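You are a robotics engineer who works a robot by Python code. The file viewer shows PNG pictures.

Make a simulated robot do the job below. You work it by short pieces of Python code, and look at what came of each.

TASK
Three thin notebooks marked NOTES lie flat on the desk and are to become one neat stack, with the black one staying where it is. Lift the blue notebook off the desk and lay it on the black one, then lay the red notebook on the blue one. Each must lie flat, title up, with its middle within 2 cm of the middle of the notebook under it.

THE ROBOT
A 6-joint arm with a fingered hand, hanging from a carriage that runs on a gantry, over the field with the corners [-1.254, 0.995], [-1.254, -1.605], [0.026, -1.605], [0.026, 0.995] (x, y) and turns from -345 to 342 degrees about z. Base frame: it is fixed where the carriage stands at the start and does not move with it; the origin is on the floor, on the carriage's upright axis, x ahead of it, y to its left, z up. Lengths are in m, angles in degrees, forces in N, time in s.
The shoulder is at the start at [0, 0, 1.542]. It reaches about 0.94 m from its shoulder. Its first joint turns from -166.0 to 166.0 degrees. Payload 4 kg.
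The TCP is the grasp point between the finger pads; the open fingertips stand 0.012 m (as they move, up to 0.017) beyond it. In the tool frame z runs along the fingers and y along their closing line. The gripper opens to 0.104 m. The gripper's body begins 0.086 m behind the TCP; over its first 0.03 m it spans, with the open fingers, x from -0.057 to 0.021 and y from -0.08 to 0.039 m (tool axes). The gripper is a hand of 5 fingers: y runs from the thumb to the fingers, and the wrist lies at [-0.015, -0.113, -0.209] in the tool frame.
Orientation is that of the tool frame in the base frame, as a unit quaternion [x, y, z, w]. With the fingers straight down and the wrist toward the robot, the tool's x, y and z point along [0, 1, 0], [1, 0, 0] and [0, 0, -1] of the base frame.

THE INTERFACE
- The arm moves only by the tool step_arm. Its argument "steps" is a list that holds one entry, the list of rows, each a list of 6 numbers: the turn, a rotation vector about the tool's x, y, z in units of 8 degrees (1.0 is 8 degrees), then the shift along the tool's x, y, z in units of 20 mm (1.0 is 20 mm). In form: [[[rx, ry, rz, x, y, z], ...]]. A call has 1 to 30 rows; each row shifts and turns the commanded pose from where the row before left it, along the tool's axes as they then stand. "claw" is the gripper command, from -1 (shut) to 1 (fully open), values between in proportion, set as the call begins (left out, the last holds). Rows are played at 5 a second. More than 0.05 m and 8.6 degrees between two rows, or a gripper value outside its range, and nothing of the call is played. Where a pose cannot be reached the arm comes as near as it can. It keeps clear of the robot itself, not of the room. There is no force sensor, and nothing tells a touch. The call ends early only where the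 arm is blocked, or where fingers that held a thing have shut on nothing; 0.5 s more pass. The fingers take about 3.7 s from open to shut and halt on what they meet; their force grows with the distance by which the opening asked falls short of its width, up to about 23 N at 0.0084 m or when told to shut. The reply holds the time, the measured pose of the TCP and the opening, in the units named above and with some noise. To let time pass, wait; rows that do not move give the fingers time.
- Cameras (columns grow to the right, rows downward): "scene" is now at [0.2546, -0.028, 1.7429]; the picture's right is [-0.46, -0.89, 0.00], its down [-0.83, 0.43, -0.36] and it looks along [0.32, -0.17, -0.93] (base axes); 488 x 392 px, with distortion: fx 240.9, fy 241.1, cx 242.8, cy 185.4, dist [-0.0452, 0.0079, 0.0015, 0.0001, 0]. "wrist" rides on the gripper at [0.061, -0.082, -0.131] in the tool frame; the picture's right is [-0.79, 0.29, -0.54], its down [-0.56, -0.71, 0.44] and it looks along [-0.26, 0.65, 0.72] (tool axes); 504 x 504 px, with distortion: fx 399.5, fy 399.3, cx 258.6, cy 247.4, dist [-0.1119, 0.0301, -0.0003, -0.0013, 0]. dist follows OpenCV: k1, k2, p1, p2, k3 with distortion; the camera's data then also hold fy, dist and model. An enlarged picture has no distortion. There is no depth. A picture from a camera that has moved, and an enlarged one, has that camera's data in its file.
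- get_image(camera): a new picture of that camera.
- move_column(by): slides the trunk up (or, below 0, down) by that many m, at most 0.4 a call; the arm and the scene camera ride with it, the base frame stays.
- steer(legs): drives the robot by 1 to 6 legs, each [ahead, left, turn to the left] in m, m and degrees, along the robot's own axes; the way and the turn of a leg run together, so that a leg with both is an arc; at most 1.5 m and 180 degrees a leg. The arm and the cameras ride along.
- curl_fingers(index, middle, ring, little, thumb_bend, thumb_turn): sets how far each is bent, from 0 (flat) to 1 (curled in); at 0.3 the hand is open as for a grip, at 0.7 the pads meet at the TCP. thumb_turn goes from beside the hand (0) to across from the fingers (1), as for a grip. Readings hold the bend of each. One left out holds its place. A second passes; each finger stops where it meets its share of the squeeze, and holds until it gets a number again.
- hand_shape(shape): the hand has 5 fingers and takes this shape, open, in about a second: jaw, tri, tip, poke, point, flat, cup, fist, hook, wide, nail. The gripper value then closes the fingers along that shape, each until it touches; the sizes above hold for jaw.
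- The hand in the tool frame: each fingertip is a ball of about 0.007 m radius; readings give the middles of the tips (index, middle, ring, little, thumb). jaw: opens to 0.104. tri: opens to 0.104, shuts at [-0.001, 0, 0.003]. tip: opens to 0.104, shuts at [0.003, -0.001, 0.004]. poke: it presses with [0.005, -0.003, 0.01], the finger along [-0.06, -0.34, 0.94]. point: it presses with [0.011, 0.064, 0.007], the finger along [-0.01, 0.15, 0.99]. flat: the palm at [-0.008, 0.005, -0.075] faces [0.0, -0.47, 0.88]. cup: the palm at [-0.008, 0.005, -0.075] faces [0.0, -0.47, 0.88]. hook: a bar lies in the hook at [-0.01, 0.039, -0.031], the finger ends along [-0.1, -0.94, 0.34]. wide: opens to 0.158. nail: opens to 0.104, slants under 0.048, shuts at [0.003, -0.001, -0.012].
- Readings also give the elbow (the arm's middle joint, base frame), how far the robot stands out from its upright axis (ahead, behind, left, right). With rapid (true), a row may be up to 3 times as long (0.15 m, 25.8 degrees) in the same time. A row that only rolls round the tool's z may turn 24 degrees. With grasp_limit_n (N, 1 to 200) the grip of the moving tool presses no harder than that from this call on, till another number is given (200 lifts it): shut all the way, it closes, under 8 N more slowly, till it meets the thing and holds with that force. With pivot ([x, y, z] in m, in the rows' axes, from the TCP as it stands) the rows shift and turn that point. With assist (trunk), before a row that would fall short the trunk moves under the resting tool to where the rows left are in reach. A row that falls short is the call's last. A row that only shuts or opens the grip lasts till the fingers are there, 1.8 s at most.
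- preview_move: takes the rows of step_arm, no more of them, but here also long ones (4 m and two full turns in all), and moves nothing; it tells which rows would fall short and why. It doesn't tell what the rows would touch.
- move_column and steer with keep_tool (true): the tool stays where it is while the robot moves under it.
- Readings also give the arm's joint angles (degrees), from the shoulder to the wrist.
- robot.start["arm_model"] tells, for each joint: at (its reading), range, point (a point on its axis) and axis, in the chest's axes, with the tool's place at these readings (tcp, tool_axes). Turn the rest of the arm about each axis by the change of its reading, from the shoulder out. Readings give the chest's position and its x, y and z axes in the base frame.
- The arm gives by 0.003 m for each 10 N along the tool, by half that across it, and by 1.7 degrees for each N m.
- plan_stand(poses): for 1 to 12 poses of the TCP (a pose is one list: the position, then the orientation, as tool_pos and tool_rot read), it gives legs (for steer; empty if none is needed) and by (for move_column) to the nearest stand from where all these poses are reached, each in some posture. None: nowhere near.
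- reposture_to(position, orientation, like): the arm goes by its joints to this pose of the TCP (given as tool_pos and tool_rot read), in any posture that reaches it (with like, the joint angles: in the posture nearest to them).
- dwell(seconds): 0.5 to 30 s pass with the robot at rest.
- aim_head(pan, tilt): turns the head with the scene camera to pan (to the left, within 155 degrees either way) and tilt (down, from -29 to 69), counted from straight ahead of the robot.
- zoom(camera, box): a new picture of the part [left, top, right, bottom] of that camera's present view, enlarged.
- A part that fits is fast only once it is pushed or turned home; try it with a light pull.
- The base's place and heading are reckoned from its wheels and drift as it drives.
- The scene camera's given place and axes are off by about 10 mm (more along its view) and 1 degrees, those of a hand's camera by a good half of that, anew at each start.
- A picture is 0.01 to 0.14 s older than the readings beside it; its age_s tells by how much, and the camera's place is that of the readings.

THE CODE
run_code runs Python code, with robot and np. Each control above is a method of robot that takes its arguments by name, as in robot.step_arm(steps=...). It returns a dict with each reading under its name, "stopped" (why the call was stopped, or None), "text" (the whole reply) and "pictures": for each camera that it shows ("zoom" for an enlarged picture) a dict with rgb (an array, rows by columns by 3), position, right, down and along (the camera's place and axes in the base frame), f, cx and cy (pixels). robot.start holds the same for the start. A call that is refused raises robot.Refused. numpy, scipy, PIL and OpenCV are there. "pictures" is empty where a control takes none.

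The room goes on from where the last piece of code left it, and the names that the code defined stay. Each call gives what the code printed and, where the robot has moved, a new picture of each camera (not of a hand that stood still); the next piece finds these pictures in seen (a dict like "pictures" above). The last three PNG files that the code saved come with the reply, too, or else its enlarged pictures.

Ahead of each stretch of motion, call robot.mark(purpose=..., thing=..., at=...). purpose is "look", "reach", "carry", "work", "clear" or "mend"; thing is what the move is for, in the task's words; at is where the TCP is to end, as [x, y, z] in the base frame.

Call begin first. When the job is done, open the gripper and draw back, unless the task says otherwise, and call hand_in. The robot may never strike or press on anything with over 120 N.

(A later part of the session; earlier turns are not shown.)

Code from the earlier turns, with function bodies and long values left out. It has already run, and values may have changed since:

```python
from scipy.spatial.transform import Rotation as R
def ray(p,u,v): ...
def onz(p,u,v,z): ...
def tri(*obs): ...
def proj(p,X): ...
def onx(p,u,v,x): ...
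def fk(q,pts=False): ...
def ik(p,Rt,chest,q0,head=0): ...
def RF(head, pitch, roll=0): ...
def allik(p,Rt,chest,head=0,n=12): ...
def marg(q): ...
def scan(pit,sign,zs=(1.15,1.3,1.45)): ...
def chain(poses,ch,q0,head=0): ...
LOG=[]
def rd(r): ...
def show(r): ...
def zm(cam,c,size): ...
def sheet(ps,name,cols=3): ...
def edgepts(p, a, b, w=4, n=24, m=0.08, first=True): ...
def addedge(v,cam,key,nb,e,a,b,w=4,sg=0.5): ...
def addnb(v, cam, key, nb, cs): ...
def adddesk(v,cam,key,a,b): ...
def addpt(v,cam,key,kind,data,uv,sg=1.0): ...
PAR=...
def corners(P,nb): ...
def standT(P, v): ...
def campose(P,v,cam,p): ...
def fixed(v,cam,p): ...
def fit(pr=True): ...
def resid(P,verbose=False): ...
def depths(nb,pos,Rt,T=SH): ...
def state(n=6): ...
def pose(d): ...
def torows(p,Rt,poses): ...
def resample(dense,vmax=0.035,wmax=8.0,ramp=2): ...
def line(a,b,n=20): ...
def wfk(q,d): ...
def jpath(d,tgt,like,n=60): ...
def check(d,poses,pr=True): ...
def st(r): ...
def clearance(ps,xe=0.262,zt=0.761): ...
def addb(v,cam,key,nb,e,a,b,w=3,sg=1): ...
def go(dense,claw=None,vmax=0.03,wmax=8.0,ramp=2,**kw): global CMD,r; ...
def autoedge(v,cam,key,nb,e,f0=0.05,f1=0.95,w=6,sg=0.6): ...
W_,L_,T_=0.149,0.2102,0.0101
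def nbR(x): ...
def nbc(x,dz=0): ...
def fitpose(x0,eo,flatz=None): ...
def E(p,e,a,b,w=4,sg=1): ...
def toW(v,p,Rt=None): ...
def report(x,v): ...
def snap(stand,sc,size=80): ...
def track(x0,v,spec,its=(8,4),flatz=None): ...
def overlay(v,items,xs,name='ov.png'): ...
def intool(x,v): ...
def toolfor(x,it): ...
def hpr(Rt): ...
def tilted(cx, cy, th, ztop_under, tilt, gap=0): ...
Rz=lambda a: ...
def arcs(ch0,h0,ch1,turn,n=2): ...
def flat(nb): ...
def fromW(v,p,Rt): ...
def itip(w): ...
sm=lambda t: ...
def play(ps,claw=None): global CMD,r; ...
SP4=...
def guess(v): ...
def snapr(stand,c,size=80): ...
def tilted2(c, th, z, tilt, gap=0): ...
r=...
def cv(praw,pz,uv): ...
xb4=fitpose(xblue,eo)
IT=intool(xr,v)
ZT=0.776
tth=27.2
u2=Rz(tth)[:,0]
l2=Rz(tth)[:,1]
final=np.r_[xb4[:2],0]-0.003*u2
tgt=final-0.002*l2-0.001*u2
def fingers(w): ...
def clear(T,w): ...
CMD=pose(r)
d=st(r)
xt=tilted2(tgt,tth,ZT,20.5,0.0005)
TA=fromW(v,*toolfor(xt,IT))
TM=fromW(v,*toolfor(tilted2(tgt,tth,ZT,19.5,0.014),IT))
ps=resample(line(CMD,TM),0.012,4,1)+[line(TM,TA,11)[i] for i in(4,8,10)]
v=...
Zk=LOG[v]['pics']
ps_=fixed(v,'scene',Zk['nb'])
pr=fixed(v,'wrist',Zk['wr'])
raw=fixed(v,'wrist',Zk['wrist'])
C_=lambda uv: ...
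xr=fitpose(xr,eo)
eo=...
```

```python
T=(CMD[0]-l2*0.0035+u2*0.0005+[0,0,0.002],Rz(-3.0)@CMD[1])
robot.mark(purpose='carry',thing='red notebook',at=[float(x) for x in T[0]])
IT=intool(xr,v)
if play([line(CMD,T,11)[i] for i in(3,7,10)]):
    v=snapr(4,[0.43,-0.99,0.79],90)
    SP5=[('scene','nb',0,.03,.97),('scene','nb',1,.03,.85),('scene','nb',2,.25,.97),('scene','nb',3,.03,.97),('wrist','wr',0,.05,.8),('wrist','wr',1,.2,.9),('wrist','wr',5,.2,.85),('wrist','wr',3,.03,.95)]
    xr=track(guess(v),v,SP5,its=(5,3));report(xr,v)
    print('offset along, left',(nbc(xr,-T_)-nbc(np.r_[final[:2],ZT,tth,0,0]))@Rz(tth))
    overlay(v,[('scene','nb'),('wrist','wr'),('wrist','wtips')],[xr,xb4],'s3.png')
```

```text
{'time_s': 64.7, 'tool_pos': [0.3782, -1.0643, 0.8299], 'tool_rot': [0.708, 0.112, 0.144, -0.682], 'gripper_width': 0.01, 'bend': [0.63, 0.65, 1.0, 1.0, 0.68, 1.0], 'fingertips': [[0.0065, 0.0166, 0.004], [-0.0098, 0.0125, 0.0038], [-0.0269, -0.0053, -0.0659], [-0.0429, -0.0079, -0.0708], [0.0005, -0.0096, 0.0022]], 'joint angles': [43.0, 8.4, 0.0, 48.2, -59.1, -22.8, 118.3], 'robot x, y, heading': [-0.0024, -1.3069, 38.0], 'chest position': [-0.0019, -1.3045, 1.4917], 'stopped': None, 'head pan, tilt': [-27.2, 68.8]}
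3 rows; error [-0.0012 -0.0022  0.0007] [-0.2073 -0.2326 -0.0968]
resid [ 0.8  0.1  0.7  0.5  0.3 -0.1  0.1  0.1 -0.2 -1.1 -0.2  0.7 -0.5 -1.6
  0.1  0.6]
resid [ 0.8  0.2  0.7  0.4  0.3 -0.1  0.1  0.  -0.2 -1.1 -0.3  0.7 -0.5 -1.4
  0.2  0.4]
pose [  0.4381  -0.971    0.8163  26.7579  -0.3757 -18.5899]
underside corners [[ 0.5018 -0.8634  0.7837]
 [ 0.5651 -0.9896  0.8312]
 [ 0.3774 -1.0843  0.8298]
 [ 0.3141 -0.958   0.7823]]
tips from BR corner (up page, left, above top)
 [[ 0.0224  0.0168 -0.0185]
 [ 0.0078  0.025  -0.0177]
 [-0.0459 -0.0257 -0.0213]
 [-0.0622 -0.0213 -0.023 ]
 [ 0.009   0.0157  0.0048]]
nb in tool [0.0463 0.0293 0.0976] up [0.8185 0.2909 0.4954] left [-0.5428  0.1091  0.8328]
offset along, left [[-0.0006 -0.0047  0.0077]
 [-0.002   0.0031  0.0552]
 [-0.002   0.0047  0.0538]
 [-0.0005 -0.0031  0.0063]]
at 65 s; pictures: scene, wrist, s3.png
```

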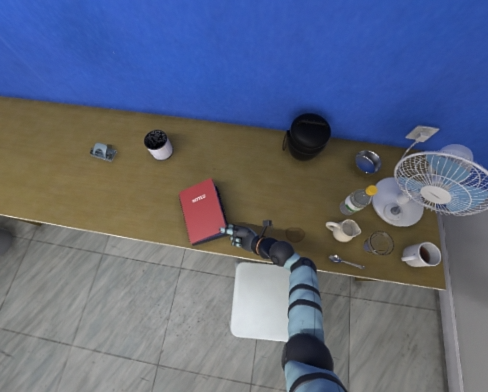

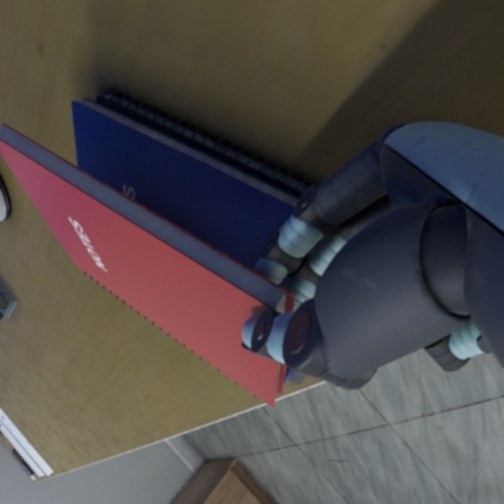

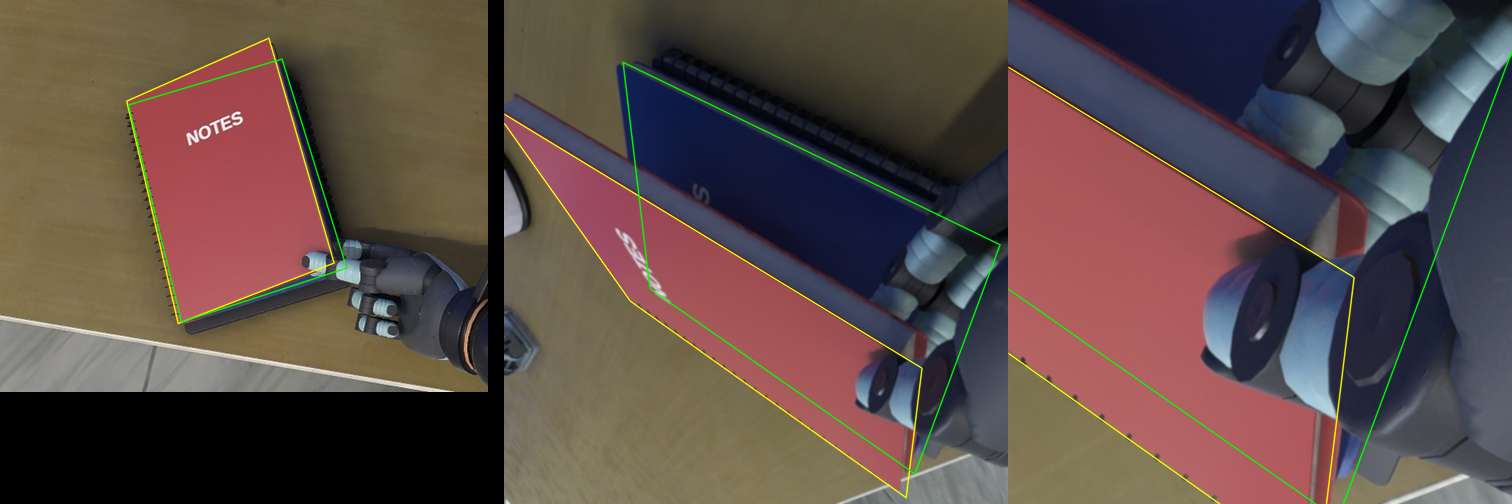

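```python
CMD=(CMD[0]+[-0.0002,-0.0023,0.0003],CMD[1])
def itip3(w): return np.array([np.interp(w,[0.010,0.0275,0.072],a) for a in([0.0067,0.0071,0.009],[0.0155,0.0200,0.042],[0.004,0.004,0.0045])])
h_,p_,r_=hpr(CMD[1]);N=13;M=20;rad=0.0072
c=CMD[0]+CMD[1]@itip3(0.01);cz0=c[2];cz1=0.7915
tau=np.radians(19.5);e3=np.array([0,0,1.]);sl=lambda t:-l2*np.cos(t)+e3*np.sin(t);nn=lambda t:l2*np.sin(t)+e3*np.cos(t)
far=c+nn(tau)*rad-sl(tau)*(W_-0.0168)
def Rfin(t):
    w=np.clip(0.010+0.028*(t*N*0.2-0.25),0.010,0.070);f=0.5*sm(t)+0.5*t
    Rt=RF(h_+3*f,p_+(35-p_)*f,r_+(-3-r_)*f)
    return w,Rt,Rt@R.from_euler('x',21-42*(w-0.01)/0.094,degrees=True).as_matrix()
ps=[]
for k in range(N*M):
    t0,t1=k/(N*M),(k+1)/(N*M);_,_,Ra=Rfin(t0);w,Rt,Rb=Rfin(t1);om=R.from_matrix(Rb@Ra.T).as_rotvec()
    A=c-np.linspace(0,0.03,301)[:,None]*Ra[:,2];Q=far+np.minimum((A-far)@sl(tau),W_)[:,None]*sl(tau)+((A-far)@u2)[:,None]*u2
    i=np.argmin(np.linalg.norm(A-Q,axis=1));q=Q[i];J=((q-far)@sl(tau))*nn(tau);rot=np.cross(om,q-c)
    g=lambda t:0.6*sm(t)+0.4*t
    dz=(cz1-cz0)*(g(t1)-g(t0));dt=(dz+rot[2])/J[2];c=c+J*dt-rot;tau+=dt
    if (k+1)%M==0:
        ps.append((c-Rt@itip3(w),Rt));print(round(w,3),c.round(4),'tilt %.1f slope %.0f l %.4f'%(np.degrees(tau),np.degrees(np.arcsin(-Rb[2,2])),i*1e-4),clear(toW(v,*ps[-1]),w))
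print(check(st(r),ps,False))
```

```text
0.01 [ 0.3912 -1.0618  0.8162] tilt 19.0 slope -17 l 0.0000 [0.0096 0.0178 0.026 ]
0.014 [ 0.3913 -1.0628  0.8147] tilt 18.3 slope -13 l 0.0000 [0.0109 0.0183 0.0275]
0.02 [ 0.3914 -1.0639  0.8128] tilt 17.3 slope -8 l 0.0000 [0.0118 0.0191 0.0275]
0.025 [ 0.3915 -1.0652  0.8106] tilt 16.3 slope -3 l 0.0000 [0.0123 0.0199 0.0275]
0.031 [ 0.3916 -1.0665  0.8082] tilt 15.2 slope 2 l 0.0000 [0.013  0.0209 0.0284]
0.037 [ 0.3917 -1.0678  0.8057] tilt 14.0 slope 8 l 0.0000 [0.0136 0.0217 0.0298]
0.042 [ 0.3918 -1.0691  0.8031] tilt 13.0 slope 13 l 0.0147 [0.0136 0.022  0.0313]
0.048 [ 0.3918 -1.0704  0.8006] tilt 12.5 slope 19 l 0.0150 [0.0132 0.0217 0.0327]
0.053 [ 0.3918 -1.0718  0.7982] tilt 12.0 slope 24 l 0.0153 [0.0118 0.0211 0.0321]
0.059 [ 0.3917 -1.0733  0.796 ] tilt 11.5 slope 30 l 0.0155 [0.0104 0.0199 0.0309]
0.065 [ 0.3917 -1.0747  0.7941] tilt 11.1 slope 35 l 0.0156 [0.0093 0.0185 0.0295]
0.07 [ 0.3916 -1.0761  0.7926] tilt 10.8 slope 39 l 0.0158 [0.0085 0.0173 0.0283]
0.07 [ 0.3915 -1.0766  0.7915] tilt 10.5 slope 41 l 0.0158 [0.0075 0.0166 0.0276]
24.159066586801316
at 65 s; pictures: none, as the robot has not moved
```

```python
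robot.mark(purpose='carry',thing='red notebook',at=[float(x) for x in ps[-1][0]])
if play(ps,claw=0.35):
    v=snap(4,[0.43,-0.99,0.79],90);Zk=LOG[v]['pics'];Zk['wr']=robot.zoom(camera='wrist',box=[0,154,350,504])['pictures']['zoom']
    p,Rt=toW(v,*pose(r));print(p+np.array(r['fingertips'])@Rt.T)
    xg=tilted2(final-0.004*l2,26.8,0.778,10.5)
    overlay(v,[('scene','nb'),('wrist','wr')],[xg],'s3.png')
```

```text
{'time_s': 67.7, 'tool_pos': [0.3805, -1.0565, 0.8271], 'tool_rot': [0.887, 0.024, 0.013, -0.461], 'gripper_width': 0.072, 'bend': [0.4, 0.43, 0.95, 0.96, 0.43, 0.99], 'fingertips': [[0.0094, 0.0466, 0.0039], [-0.0103, 0.0423, 0.0039], [-0.0255, -0.0072, -0.0558], [-0.0419, -0.0104, -0.0613], [0.0001, -0.0426, 0.0037]], 'joint angles': [24.9, 9.0, 0.0, 71.3, -48.6, -66.8, 147.8], 'robot x, y, heading': [-0.0024, -1.3069, 38.0], 'chest position': [-0.0017, -1.3046, 1.4917], 'stopped': None, 'head pan, tilt': [-27.2, 68.8]}
13 rows; error [ 0.0001  0.0006 -0.0001] [-0.0739 -0.1353 -0.1405]
[[ 0.3936 -1.0808  0.7872]
 [ 0.3737 -1.0789  0.7898]
 [ 0.3558 -1.0998  0.8639]
 [ 0.3392 -1.103   0.8689]
 [ 0.3795 -1.03    0.8598]]
at 68 s; pictures: scene, wrist, s3.png
```

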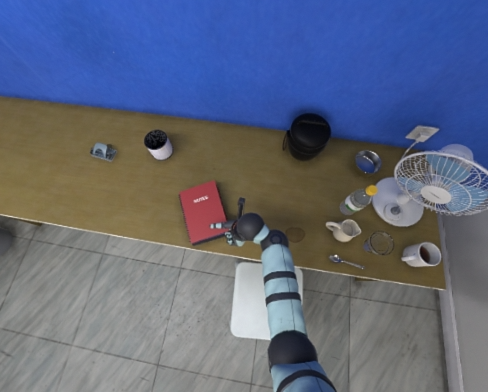

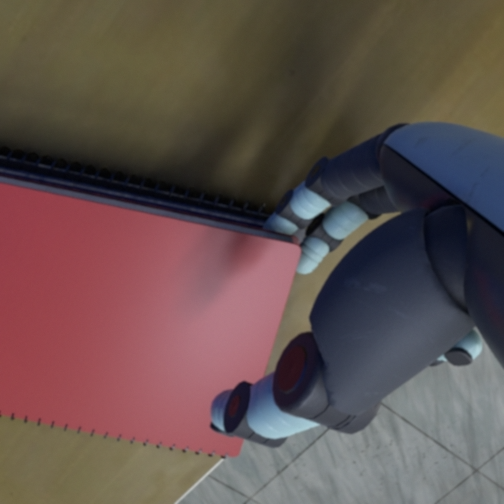

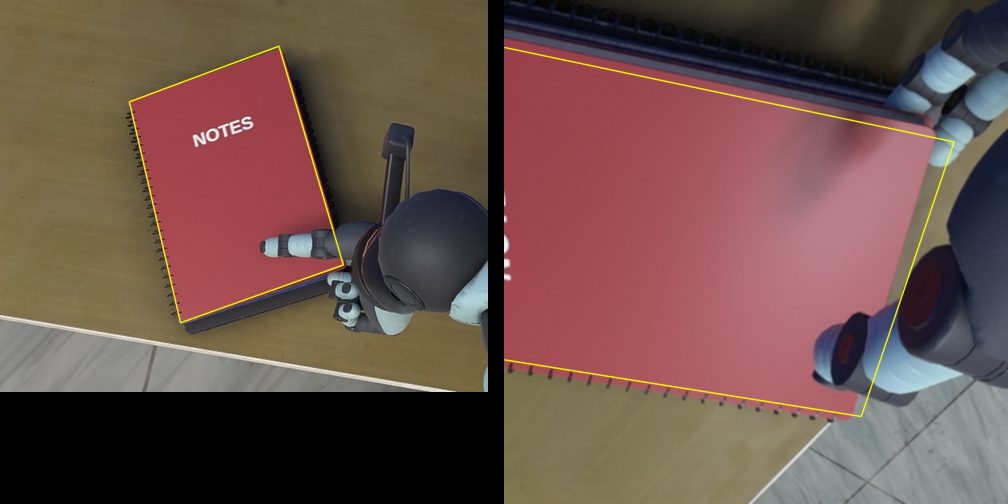

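```python
ps_=fixed(v,'scene',Zk['nb']);pr=fixed(v,'wrist',Zk['wr'])
eo=[E(ps_,0,(129,103),(279,48)),E(ps_,1,(279,48),(333,225),3),E(ps_,2,(330,268),(181,323),3),E(ps_,3,(181,323),(129,103),3),E(pr,1,(0,38),(430,129)),E(pr,2,(433,140),(388,300)),E(pr,3,(349,420),(0,369))]
xr=fitpose(xg,eo);report(xr,v)
off=(nbc(xr,-T_)-nbc(np.r_[final[:2],ZT,tth,0,0]))@Rz(tth);print('offset along, left',off)
ti=np.array(r['fingertips'][0]);ci=CMD[0]+CMD[1]@ti;h_,p_,r_=hpr(CMD[1]);dirb=-Rz(105)[:,0]
back=[.0015,.004,.007,.010,.013,.017,.024,.033,.040]
dz=[.0005,.001,.001,.001,.001,.001,.003,.008,.012]
pit=[35,36,37.5,39,41,43,44,45,45]
ps=[]
for b,z,pt_ in zip(back,dz,pit):
    Rt=RF(h_,pt_,r_);ps.append((ci+dirb*b+[0,0,z]-Rt@ti,Rt))
print(check(st(r),ps,False))
if np.abs(off[:,:2]).max()<0.009:
    robot.mark(purpose='clear',thing='red notebook',at=[float(x) for x in ps[-1][0]])
    if play(ps):
        v=snap(4,[0.43,-0.98,0.78],85);Zk=LOG[v]['pics'];Zk['wr']=robot.zoom(camera='wrist',box=[0,154,350,504])['pictures']['zoom']
        sheet([Zk['nb'],Zk['wr']],'s3.png')
```

```text
resid [ 1.2 -0.3 -3.1 -2.7 -1.5 -1.9  0.9  1.   0.1  0.9  0.9  0.3 -0.7 -0.7]
pose [ 0.4427 -0.971   0.7941 27.0344  0.091  -4.7825]
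underside corners [[ 0.5029 -0.8578  0.7776]
 [ 0.5704 -0.9901  0.79  ]
 [ 0.3832 -1.0856  0.7904]
 [ 0.3157 -0.9534  0.7779]]
tips from BR corner (up page, left, above top)
 [[ 0.0115 -0.0001 -0.0133]
 [-0.0054  0.0103 -0.0098]
 [-0.031  -0.0063  0.0631]
 [-0.0472 -0.002   0.0685]
 [ 0.0218  0.0453  0.0634]]
nb in tool [ 0.062  -0.0193  0.0899] up [ 0.903  -0.2112  0.3741] left [-0.4295 -0.4658  0.7737]
offset along, left [[ 0.003  -0.0003  0.0016]
 [ 0.0026  0.0003  0.014 ]
 [ 0.0026  0.0009  0.0144]
 [ 0.003   0.0003  0.0019]]
24.04340065931882
{'time_s': 70.0, 'tool_pos': [0.3903, -1.0871, 0.8358], 'tool_rot': [0.924, 0.025, 0.011, -0.382], 'gripper_width': 0.0711, 'bend': [0.43, 0.43, 0.95, 0.96, 0.43, 0.99], 'fingertips': [[0.0097, 0.0419, 0.004], [-0.0103, 0.0423, 0.0039], [-0.0255, -0.0072, -0.0558], [-0.0419, -0.0104, -0.0613], [0.0001, -0.0426, 0.0037]], 'joint angles': [23.1, 8.8, 0.0, 76.3, -39.9, -78.6, 141.8], 'robot x, y, heading': [-0.0024, -1.3069, 38.0], 'chest position': [-0.0017, -1.3044, 1.4917], 'stopped': None, 'head pan, tilt': [-27.2, 68.8]}
9 rows; error [-0.0005  0.0021  0.0012] [-0.0756 -0.1408 -0.1285]
at 70 s; pictures: scene, wrist, s3.png
```

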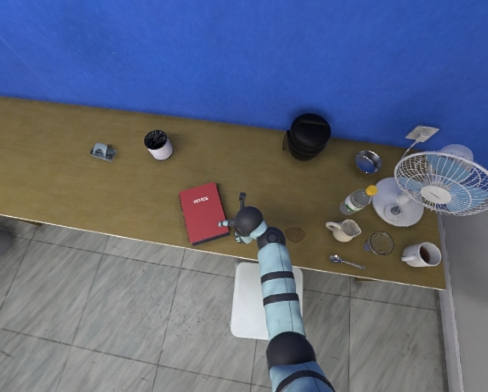

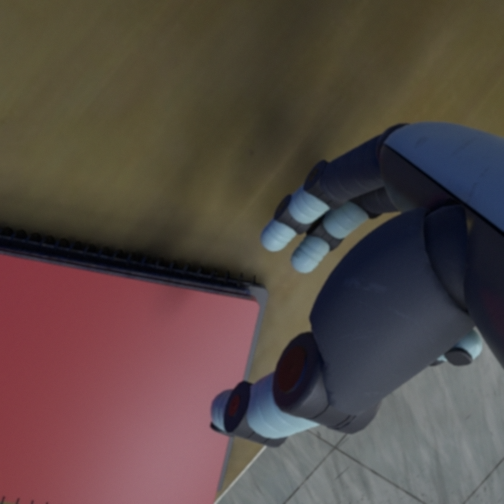

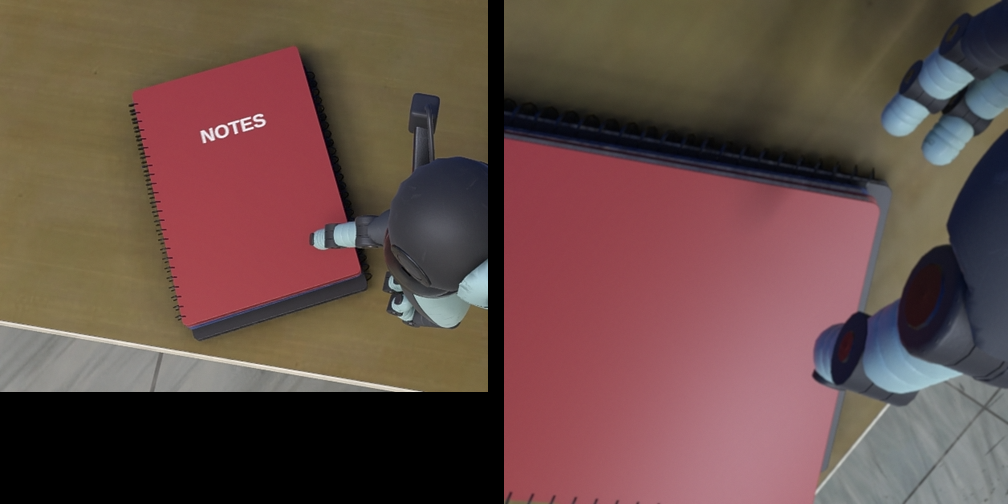

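```python
xf=track(np.r_[xb4[:2],0.787,27.2,0,0],v,[('scene','nb',0,.03,.97),('scene','nb',1,.03,.7),('scene','nb',2,.03,.97),('scene','nb',3,.03,.97)],its=(4,2.5),flatz=0.786)
print('red',xf,'red-blue',(xf[:3]-xb4[:3])@Rz(tth))
if np.linalg.norm(xf[:2]-xb4[:2])<0.01:
    T=(CMD[0]+[-0.12,-0.09,0.11],RF(75,45,-3))
    dn=line(CMD,T);print(check(st(r),resample(dn,0.03,6),False))
    robot.mark(purpose='clear',thing='red notebook',at=[float(x) for x in T[0]])
    if go(dn,claw=1,vmax=0.03,wmax=6):
        v=snap(4,[0.43,-0.98,0.78],75);Zk=LOG[v]['pics']
        pw=fixed(v,'wrist',Zk['wrist']);Zk['wr']=zm('wrist',proj(pw,[0.44,-1.0,0.775])[0],260)
        sheet([Zk['nb'],Zk['wr']],'s3.png')
```

```text
resid [-0.5 -0.5 -0.1 -0.1 -0.4 -0.4 -0.3 -0.3  0.  -0.   0. ]
resid [-0.5 -0.5 -0.  -0.1 -0.4 -0.5 -0.3 -0.3  0.  -0.   0. ]
red [ 0.4429 -0.972   0.786  26.4149 -0.0001  0.    ] red-blue [-0.0004  0.0002  0.0097]
-1
NOT MOVED would fall short: row 3, 4, 5, 6, 7, 8 (row 3: joint 6 at its end (1 is at the shoulder); short by 0.014 m and 1.0 degrees; another posture of the arm reaches the last pose; with assist the robot looks for a place from which the rows are in reach)
fingertips at the last pose, as now bent (base frame): [[0.274, -1.206, 0.912], [0.255, -1.202, 0.911], [0.235, -1.205, 0.987], [0.219, -1.204, 0.993], [0.276, -1.146, 0.972]]
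at 70 s; pictures: scene, wrist
```

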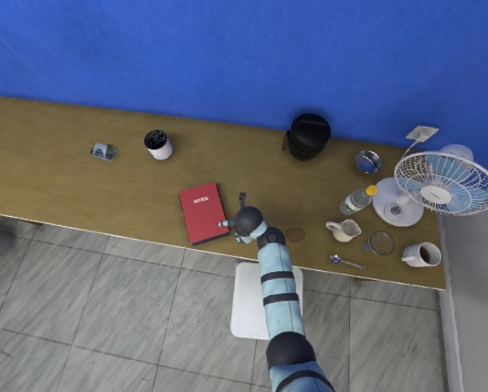

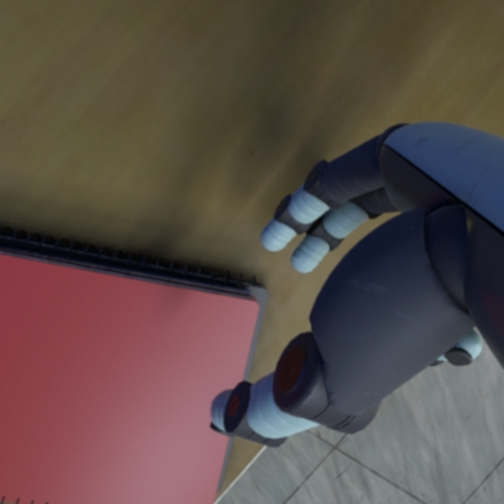

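```python
d=st(r);best=[]
for off in([-0.05,-0.08,0.10],[-0.08,-0.06,0.10],[-0.03,-0.10,0.10]):
    for h in(55,70,85):
        for pt_ in(45,55,62):
            T=(CMD[0]+off,RF(h,pt_,-10));best.append((check(d,resample(line(CMD,T),0.03,6),False),off,h,pt_))
best.sort(key=lambda b:-b[0]);print(best[:6])
m,off,h,pt_=best[0];T=(CMD[0]+off,RF(h,pt_,-10))
if m>3:
    robot.mark(purpose='clear',thing='red notebook',at=[float(x) for x in T[0]])
    if go(line(CMD,T),claw=1,vmax=0.03,wmax=6):
        v=snap(4,[0.43,-0.98,0.78],75);Zk=LOG[v]['pics']
        pw=fixed(v,'wrist',Zk['wrist']);Zk['wr']=zm('wrist',proj(pw,[0.44,-1.0,0.775])[0],280)
        sheet([Zk['nb'],Zk['wr']],'s3.png')
```

```text
[(np.float64(4.633319441857722), [-0.05, -0.08, 0.1], 70, 62), (np.float64(3.7224233591535523), [-0.08, -0.06, 0.1], 70, 62), (-1, [-0.05, -0.08, 0.1], 55, 45), (-1, [-0.05, -0.08, 0.1], 55, 55), (-1, [-0.05, -0.08, 0.1], 55, 62), (-1, [-0.05, -0.08, 0.1], 70, 45)]
NOT MOVED would fall short: row 3, 4, 5, 6 (row 3: joint 6 at its end (1 is at the shoulder); short by 0.009 m and 1.0 degrees; another posture of the arm reaches the last pose; with assist the robot looks for a place from which the rows are in reach)
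fingertips at the last pose, as now bent (base frame): [[0.344, -1.205, 0.912], [0.325, -1.201, 0.91], [0.306, -1.182, 0.985], [0.29, -1.178, 0.99], [0.346, -1.129, 0.951]]
at 70 s; pictures: scene, wrist
```

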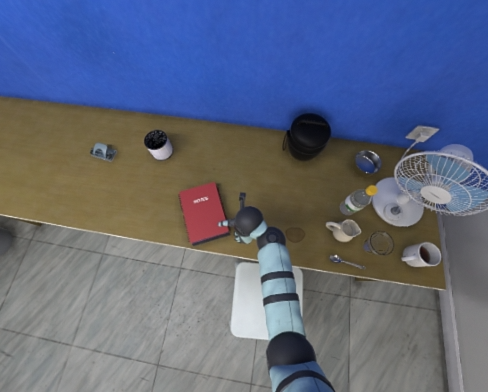

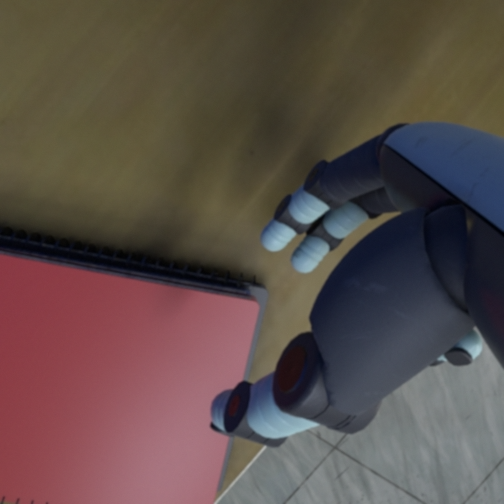

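```python
q=np.array(r['joint angles'])+[14,-8,0,30,0,-18,-8]
T=wfk(q,d);print(T[0],hpr(T[1]))
CMD=pose(r);dn=jpath(d,T,q);check(d,resample(dn,0.03,6))
if T[0][2]>0.92 and T[0][0]<0.40 and -1.25<T[0][1]<-1.12:
    robot.mark(purpose='clear',thing='red notebook',at=[float(x) for x in T[0]])
    if go(dn,claw=1,vmax=0.03,wmax=6):
        v=snap(4,[0.43,-0.98,0.78],75);Zk=LOG[v]['pics']
        pw=fixed(v,'wrist',Zk['wrist']);Zk['wr']=zm('wrist',proj(pw,[0.44,-1.0,0.775])[0],280)
        sheet([Zk['nb'],Zk['wr']],'s3.png')
```

```text
[ 0.4103 -1.2329  0.9421] [ 68.7167  54.4149 -21.4985]
target joints [ 37.   1.   0. 106. -40. -97. 134.] 8.519408484273766e-17
[ 0.394 -1.096  0.842] z [ 0.01  0.7  -0.72] 30 [ 24.   8.   0.  78. -40. -80. 142.]
[ 0.401 -1.114  0.855] z [ 0.04  0.68 -0.73] 31 [ 26.   7.   0.  82. -40. -82. 141.]
[ 0.408 -1.137  0.871] z [ 0.08  0.66 -0.75] 30 [ 28.   6.   0.  87. -40. -85. 139.]
[ 0.412 -1.16   0.887] z [ 0.11  0.64 -0.76] 27 [ 30.   5.   0.  92. -40. -88. 138.]
[ 0.414 -1.183  0.904] z [ 0.14  0.61 -0.78] 24 [ 32.   3.   0.  96. -40. -91. 136.]
[ 0.414 -1.206  0.921] z [ 0.17  0.58 -0.8 ] 22 [ 35.   2.   0. 101. -40. -93. 135.]
[ 0.412 -1.224  0.935] z [ 0.2   0.56 -0.81] 19 [ 36.   1.   0. 104. -40. -96. 134.]
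[ 0.41  -1.233  0.942] z [ 0.21  0.54 -0.81] 18 [ 37.   1.   0. 106. -40. -97. 134.]
at 70 s; pictures: none, as the robot has not moved
```

```python
q=np.array(r['joint angles'])+[10,-20,0,32,0,-12,-6]
T=wfk(q,d);print(T[0],hpr(T[1]))
dn=jpath(d,T,q);check(d,resample(dn,0.03,6))
if T[0][2]>0.87 and T[0][0]<0.40 and -1.27<T[0][1]<-1.12:
    robot.mark(purpose='clear',thing='red notebook',at=[float(x) for x in T[0]])
    if go(dn,claw=1,vmax=0.03,wmax=6):
        v=snap(4,[0.43,-0.98,0.78],75);Zk=LOG[v]['pics']
        sheet([Zk['nb'],Zk['wrist']],'s3.png')
```

```text
[ 0.3084 -1.1968  0.8844] [ 80.0542  52.1889 -10.9042]
target joints [ 33. -11.   0. 108. -40. -91. 136.] 1.4253285036697156e-16
[ 0.386 -1.097  0.838] z [ 0.01  0.7  -0.71] 30 [ 24.   7.   0.  79. -40. -80. 142.]
[ 0.375 -1.115  0.843] z [ 0.03  0.69 -0.73] 31 [ 25.   4.   0.  84. -40. -82. 141.]
[ 0.361 -1.137  0.85 ] z [ 0.05  0.67 -0.74] 31 [ 27.   0.   0.  90. -40. -84. 140.]
[ 0.345 -1.157  0.859] z [ 0.07  0.65 -0.76] 29 [ 29.  -3.   0.  96. -40. -86. 138.]
[ 0.329 -1.176  0.87 ] z [ 0.08  0.63 -0.77] 27 [ 31.  -7.   0. 101. -41. -88. 138.]
[ 0.315 -1.19   0.879] z [ 0.1   0.61 -0.78] 25 [ 32. -10.   0. 106. -40. -90. 136.]
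[ 0.308 -1.197  0.884] z [ 0.11  0.6  -0.79] 24 [ 33. -11.   0. 108. -40. -91. 136.]
{'time_s': 72.5, 'tool_pos': [0.3099, -1.199, 0.8816], 'tool_rot': [0.946, 0.01, 0.058, -0.318], 'gripper_width': 0.0971, 'bend': [0.3, 0.3, 0.95, 0.96, 0.35, 0.98], 'fingertips': [[0.0105, 0.0576, 0.0024], [-0.01, 0.0589, 0.0041], [-0.0255, -0.0072, -0.0558], [-0.0419, -0.0104, -0.0613], [0.0001, -0.0601, 0.0012]], 'joint angles': [34.9, -10.4, 0.0, 107.3, -46.9, -90.3, 141.0], 'robot x, y, heading': [-0.0024, -1.3069, 38.0], 'chest position': [-0.0017, -1.3045, 1.4917], 'stopped': None, 'head pan, tilt': [-27.2, 68.8]}
7 rows; error [ 0.0015 -0.0022 -0.0028] [-0.0854 -0.0088  0.2449]
at 73 s; pictures: scene, wrist, s3.png
```

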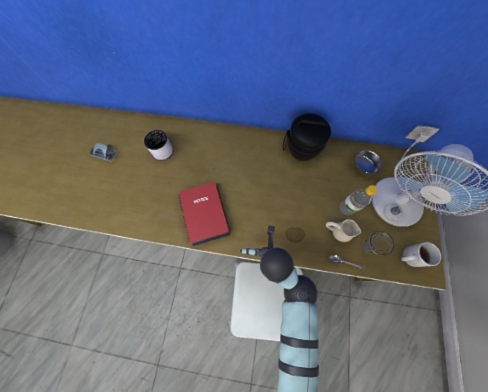

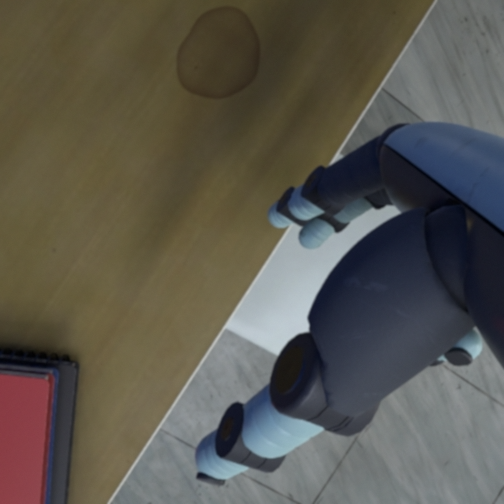

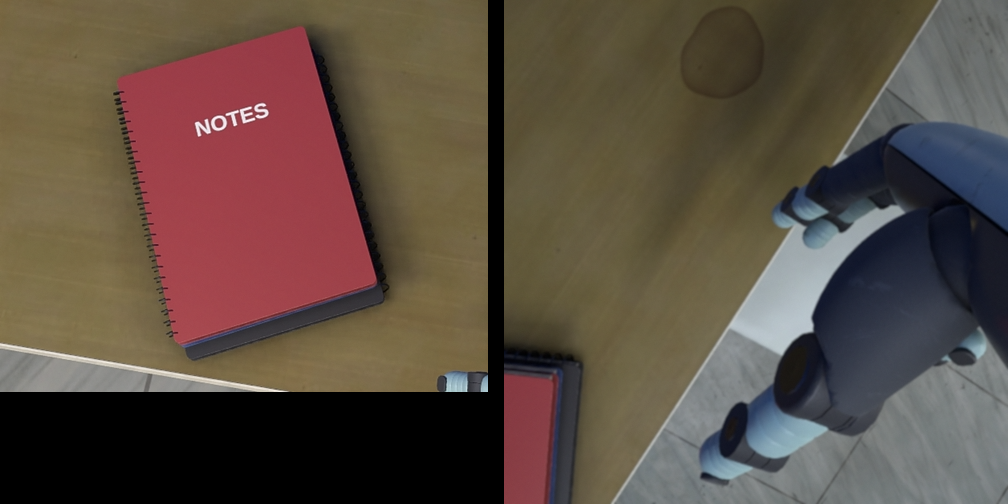

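```python
xf=track(xf,v,[('scene','nb',e,.03,.97) for e in range(4)],its=(3,),flatz=0.786)
ps_=fixed(v,'scene',Zk['nb'])
Cc=onz(ps_,189,359,0.7655);Bc=onz(ps_,385,301,0.7655);t=(Cc-Bc)/np.linalg.norm(Cc-Bc);kc=(Cc+Bc)/2+np.array([t[1],-t[0],0])*L_/2
print('black centre',kc,'start',PAR['black'],'width',np.linalg.norm(Cc-Bc))
print('blue-black',np.linalg.norm(xb4[:2]-kc[:2]),'red-blue',np.linalg.norm(xf[:2]-xb4[:2]),'angles',xf[3],xb4[3],np.degrees(np.arctan2(-t[0],t[1])))
z=robot.zoom(camera='wrist',box=[0,330,150,480])
```

```text
resid [-0.5 -0.6 -0.1 -0.1 -0.4 -0.5 -0.3 -0.3  0.  -0.   0. ]
black centre [ 0.4352 -0.9802  0.7655] start [  0.4358  -0.976  206.256 ] width 0.1473733886482957
blue-black 0.011643318963609551 red-blue 0.0004974479052059299 angles 26.408853458002508 27.531071287033793 25.713695101613023
at 75 s; pictures: 210_zoom.png
```

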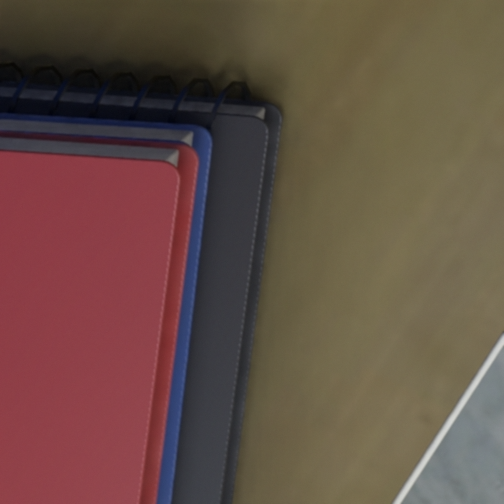

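Request:
hand_in()

```text
Handed in.
```

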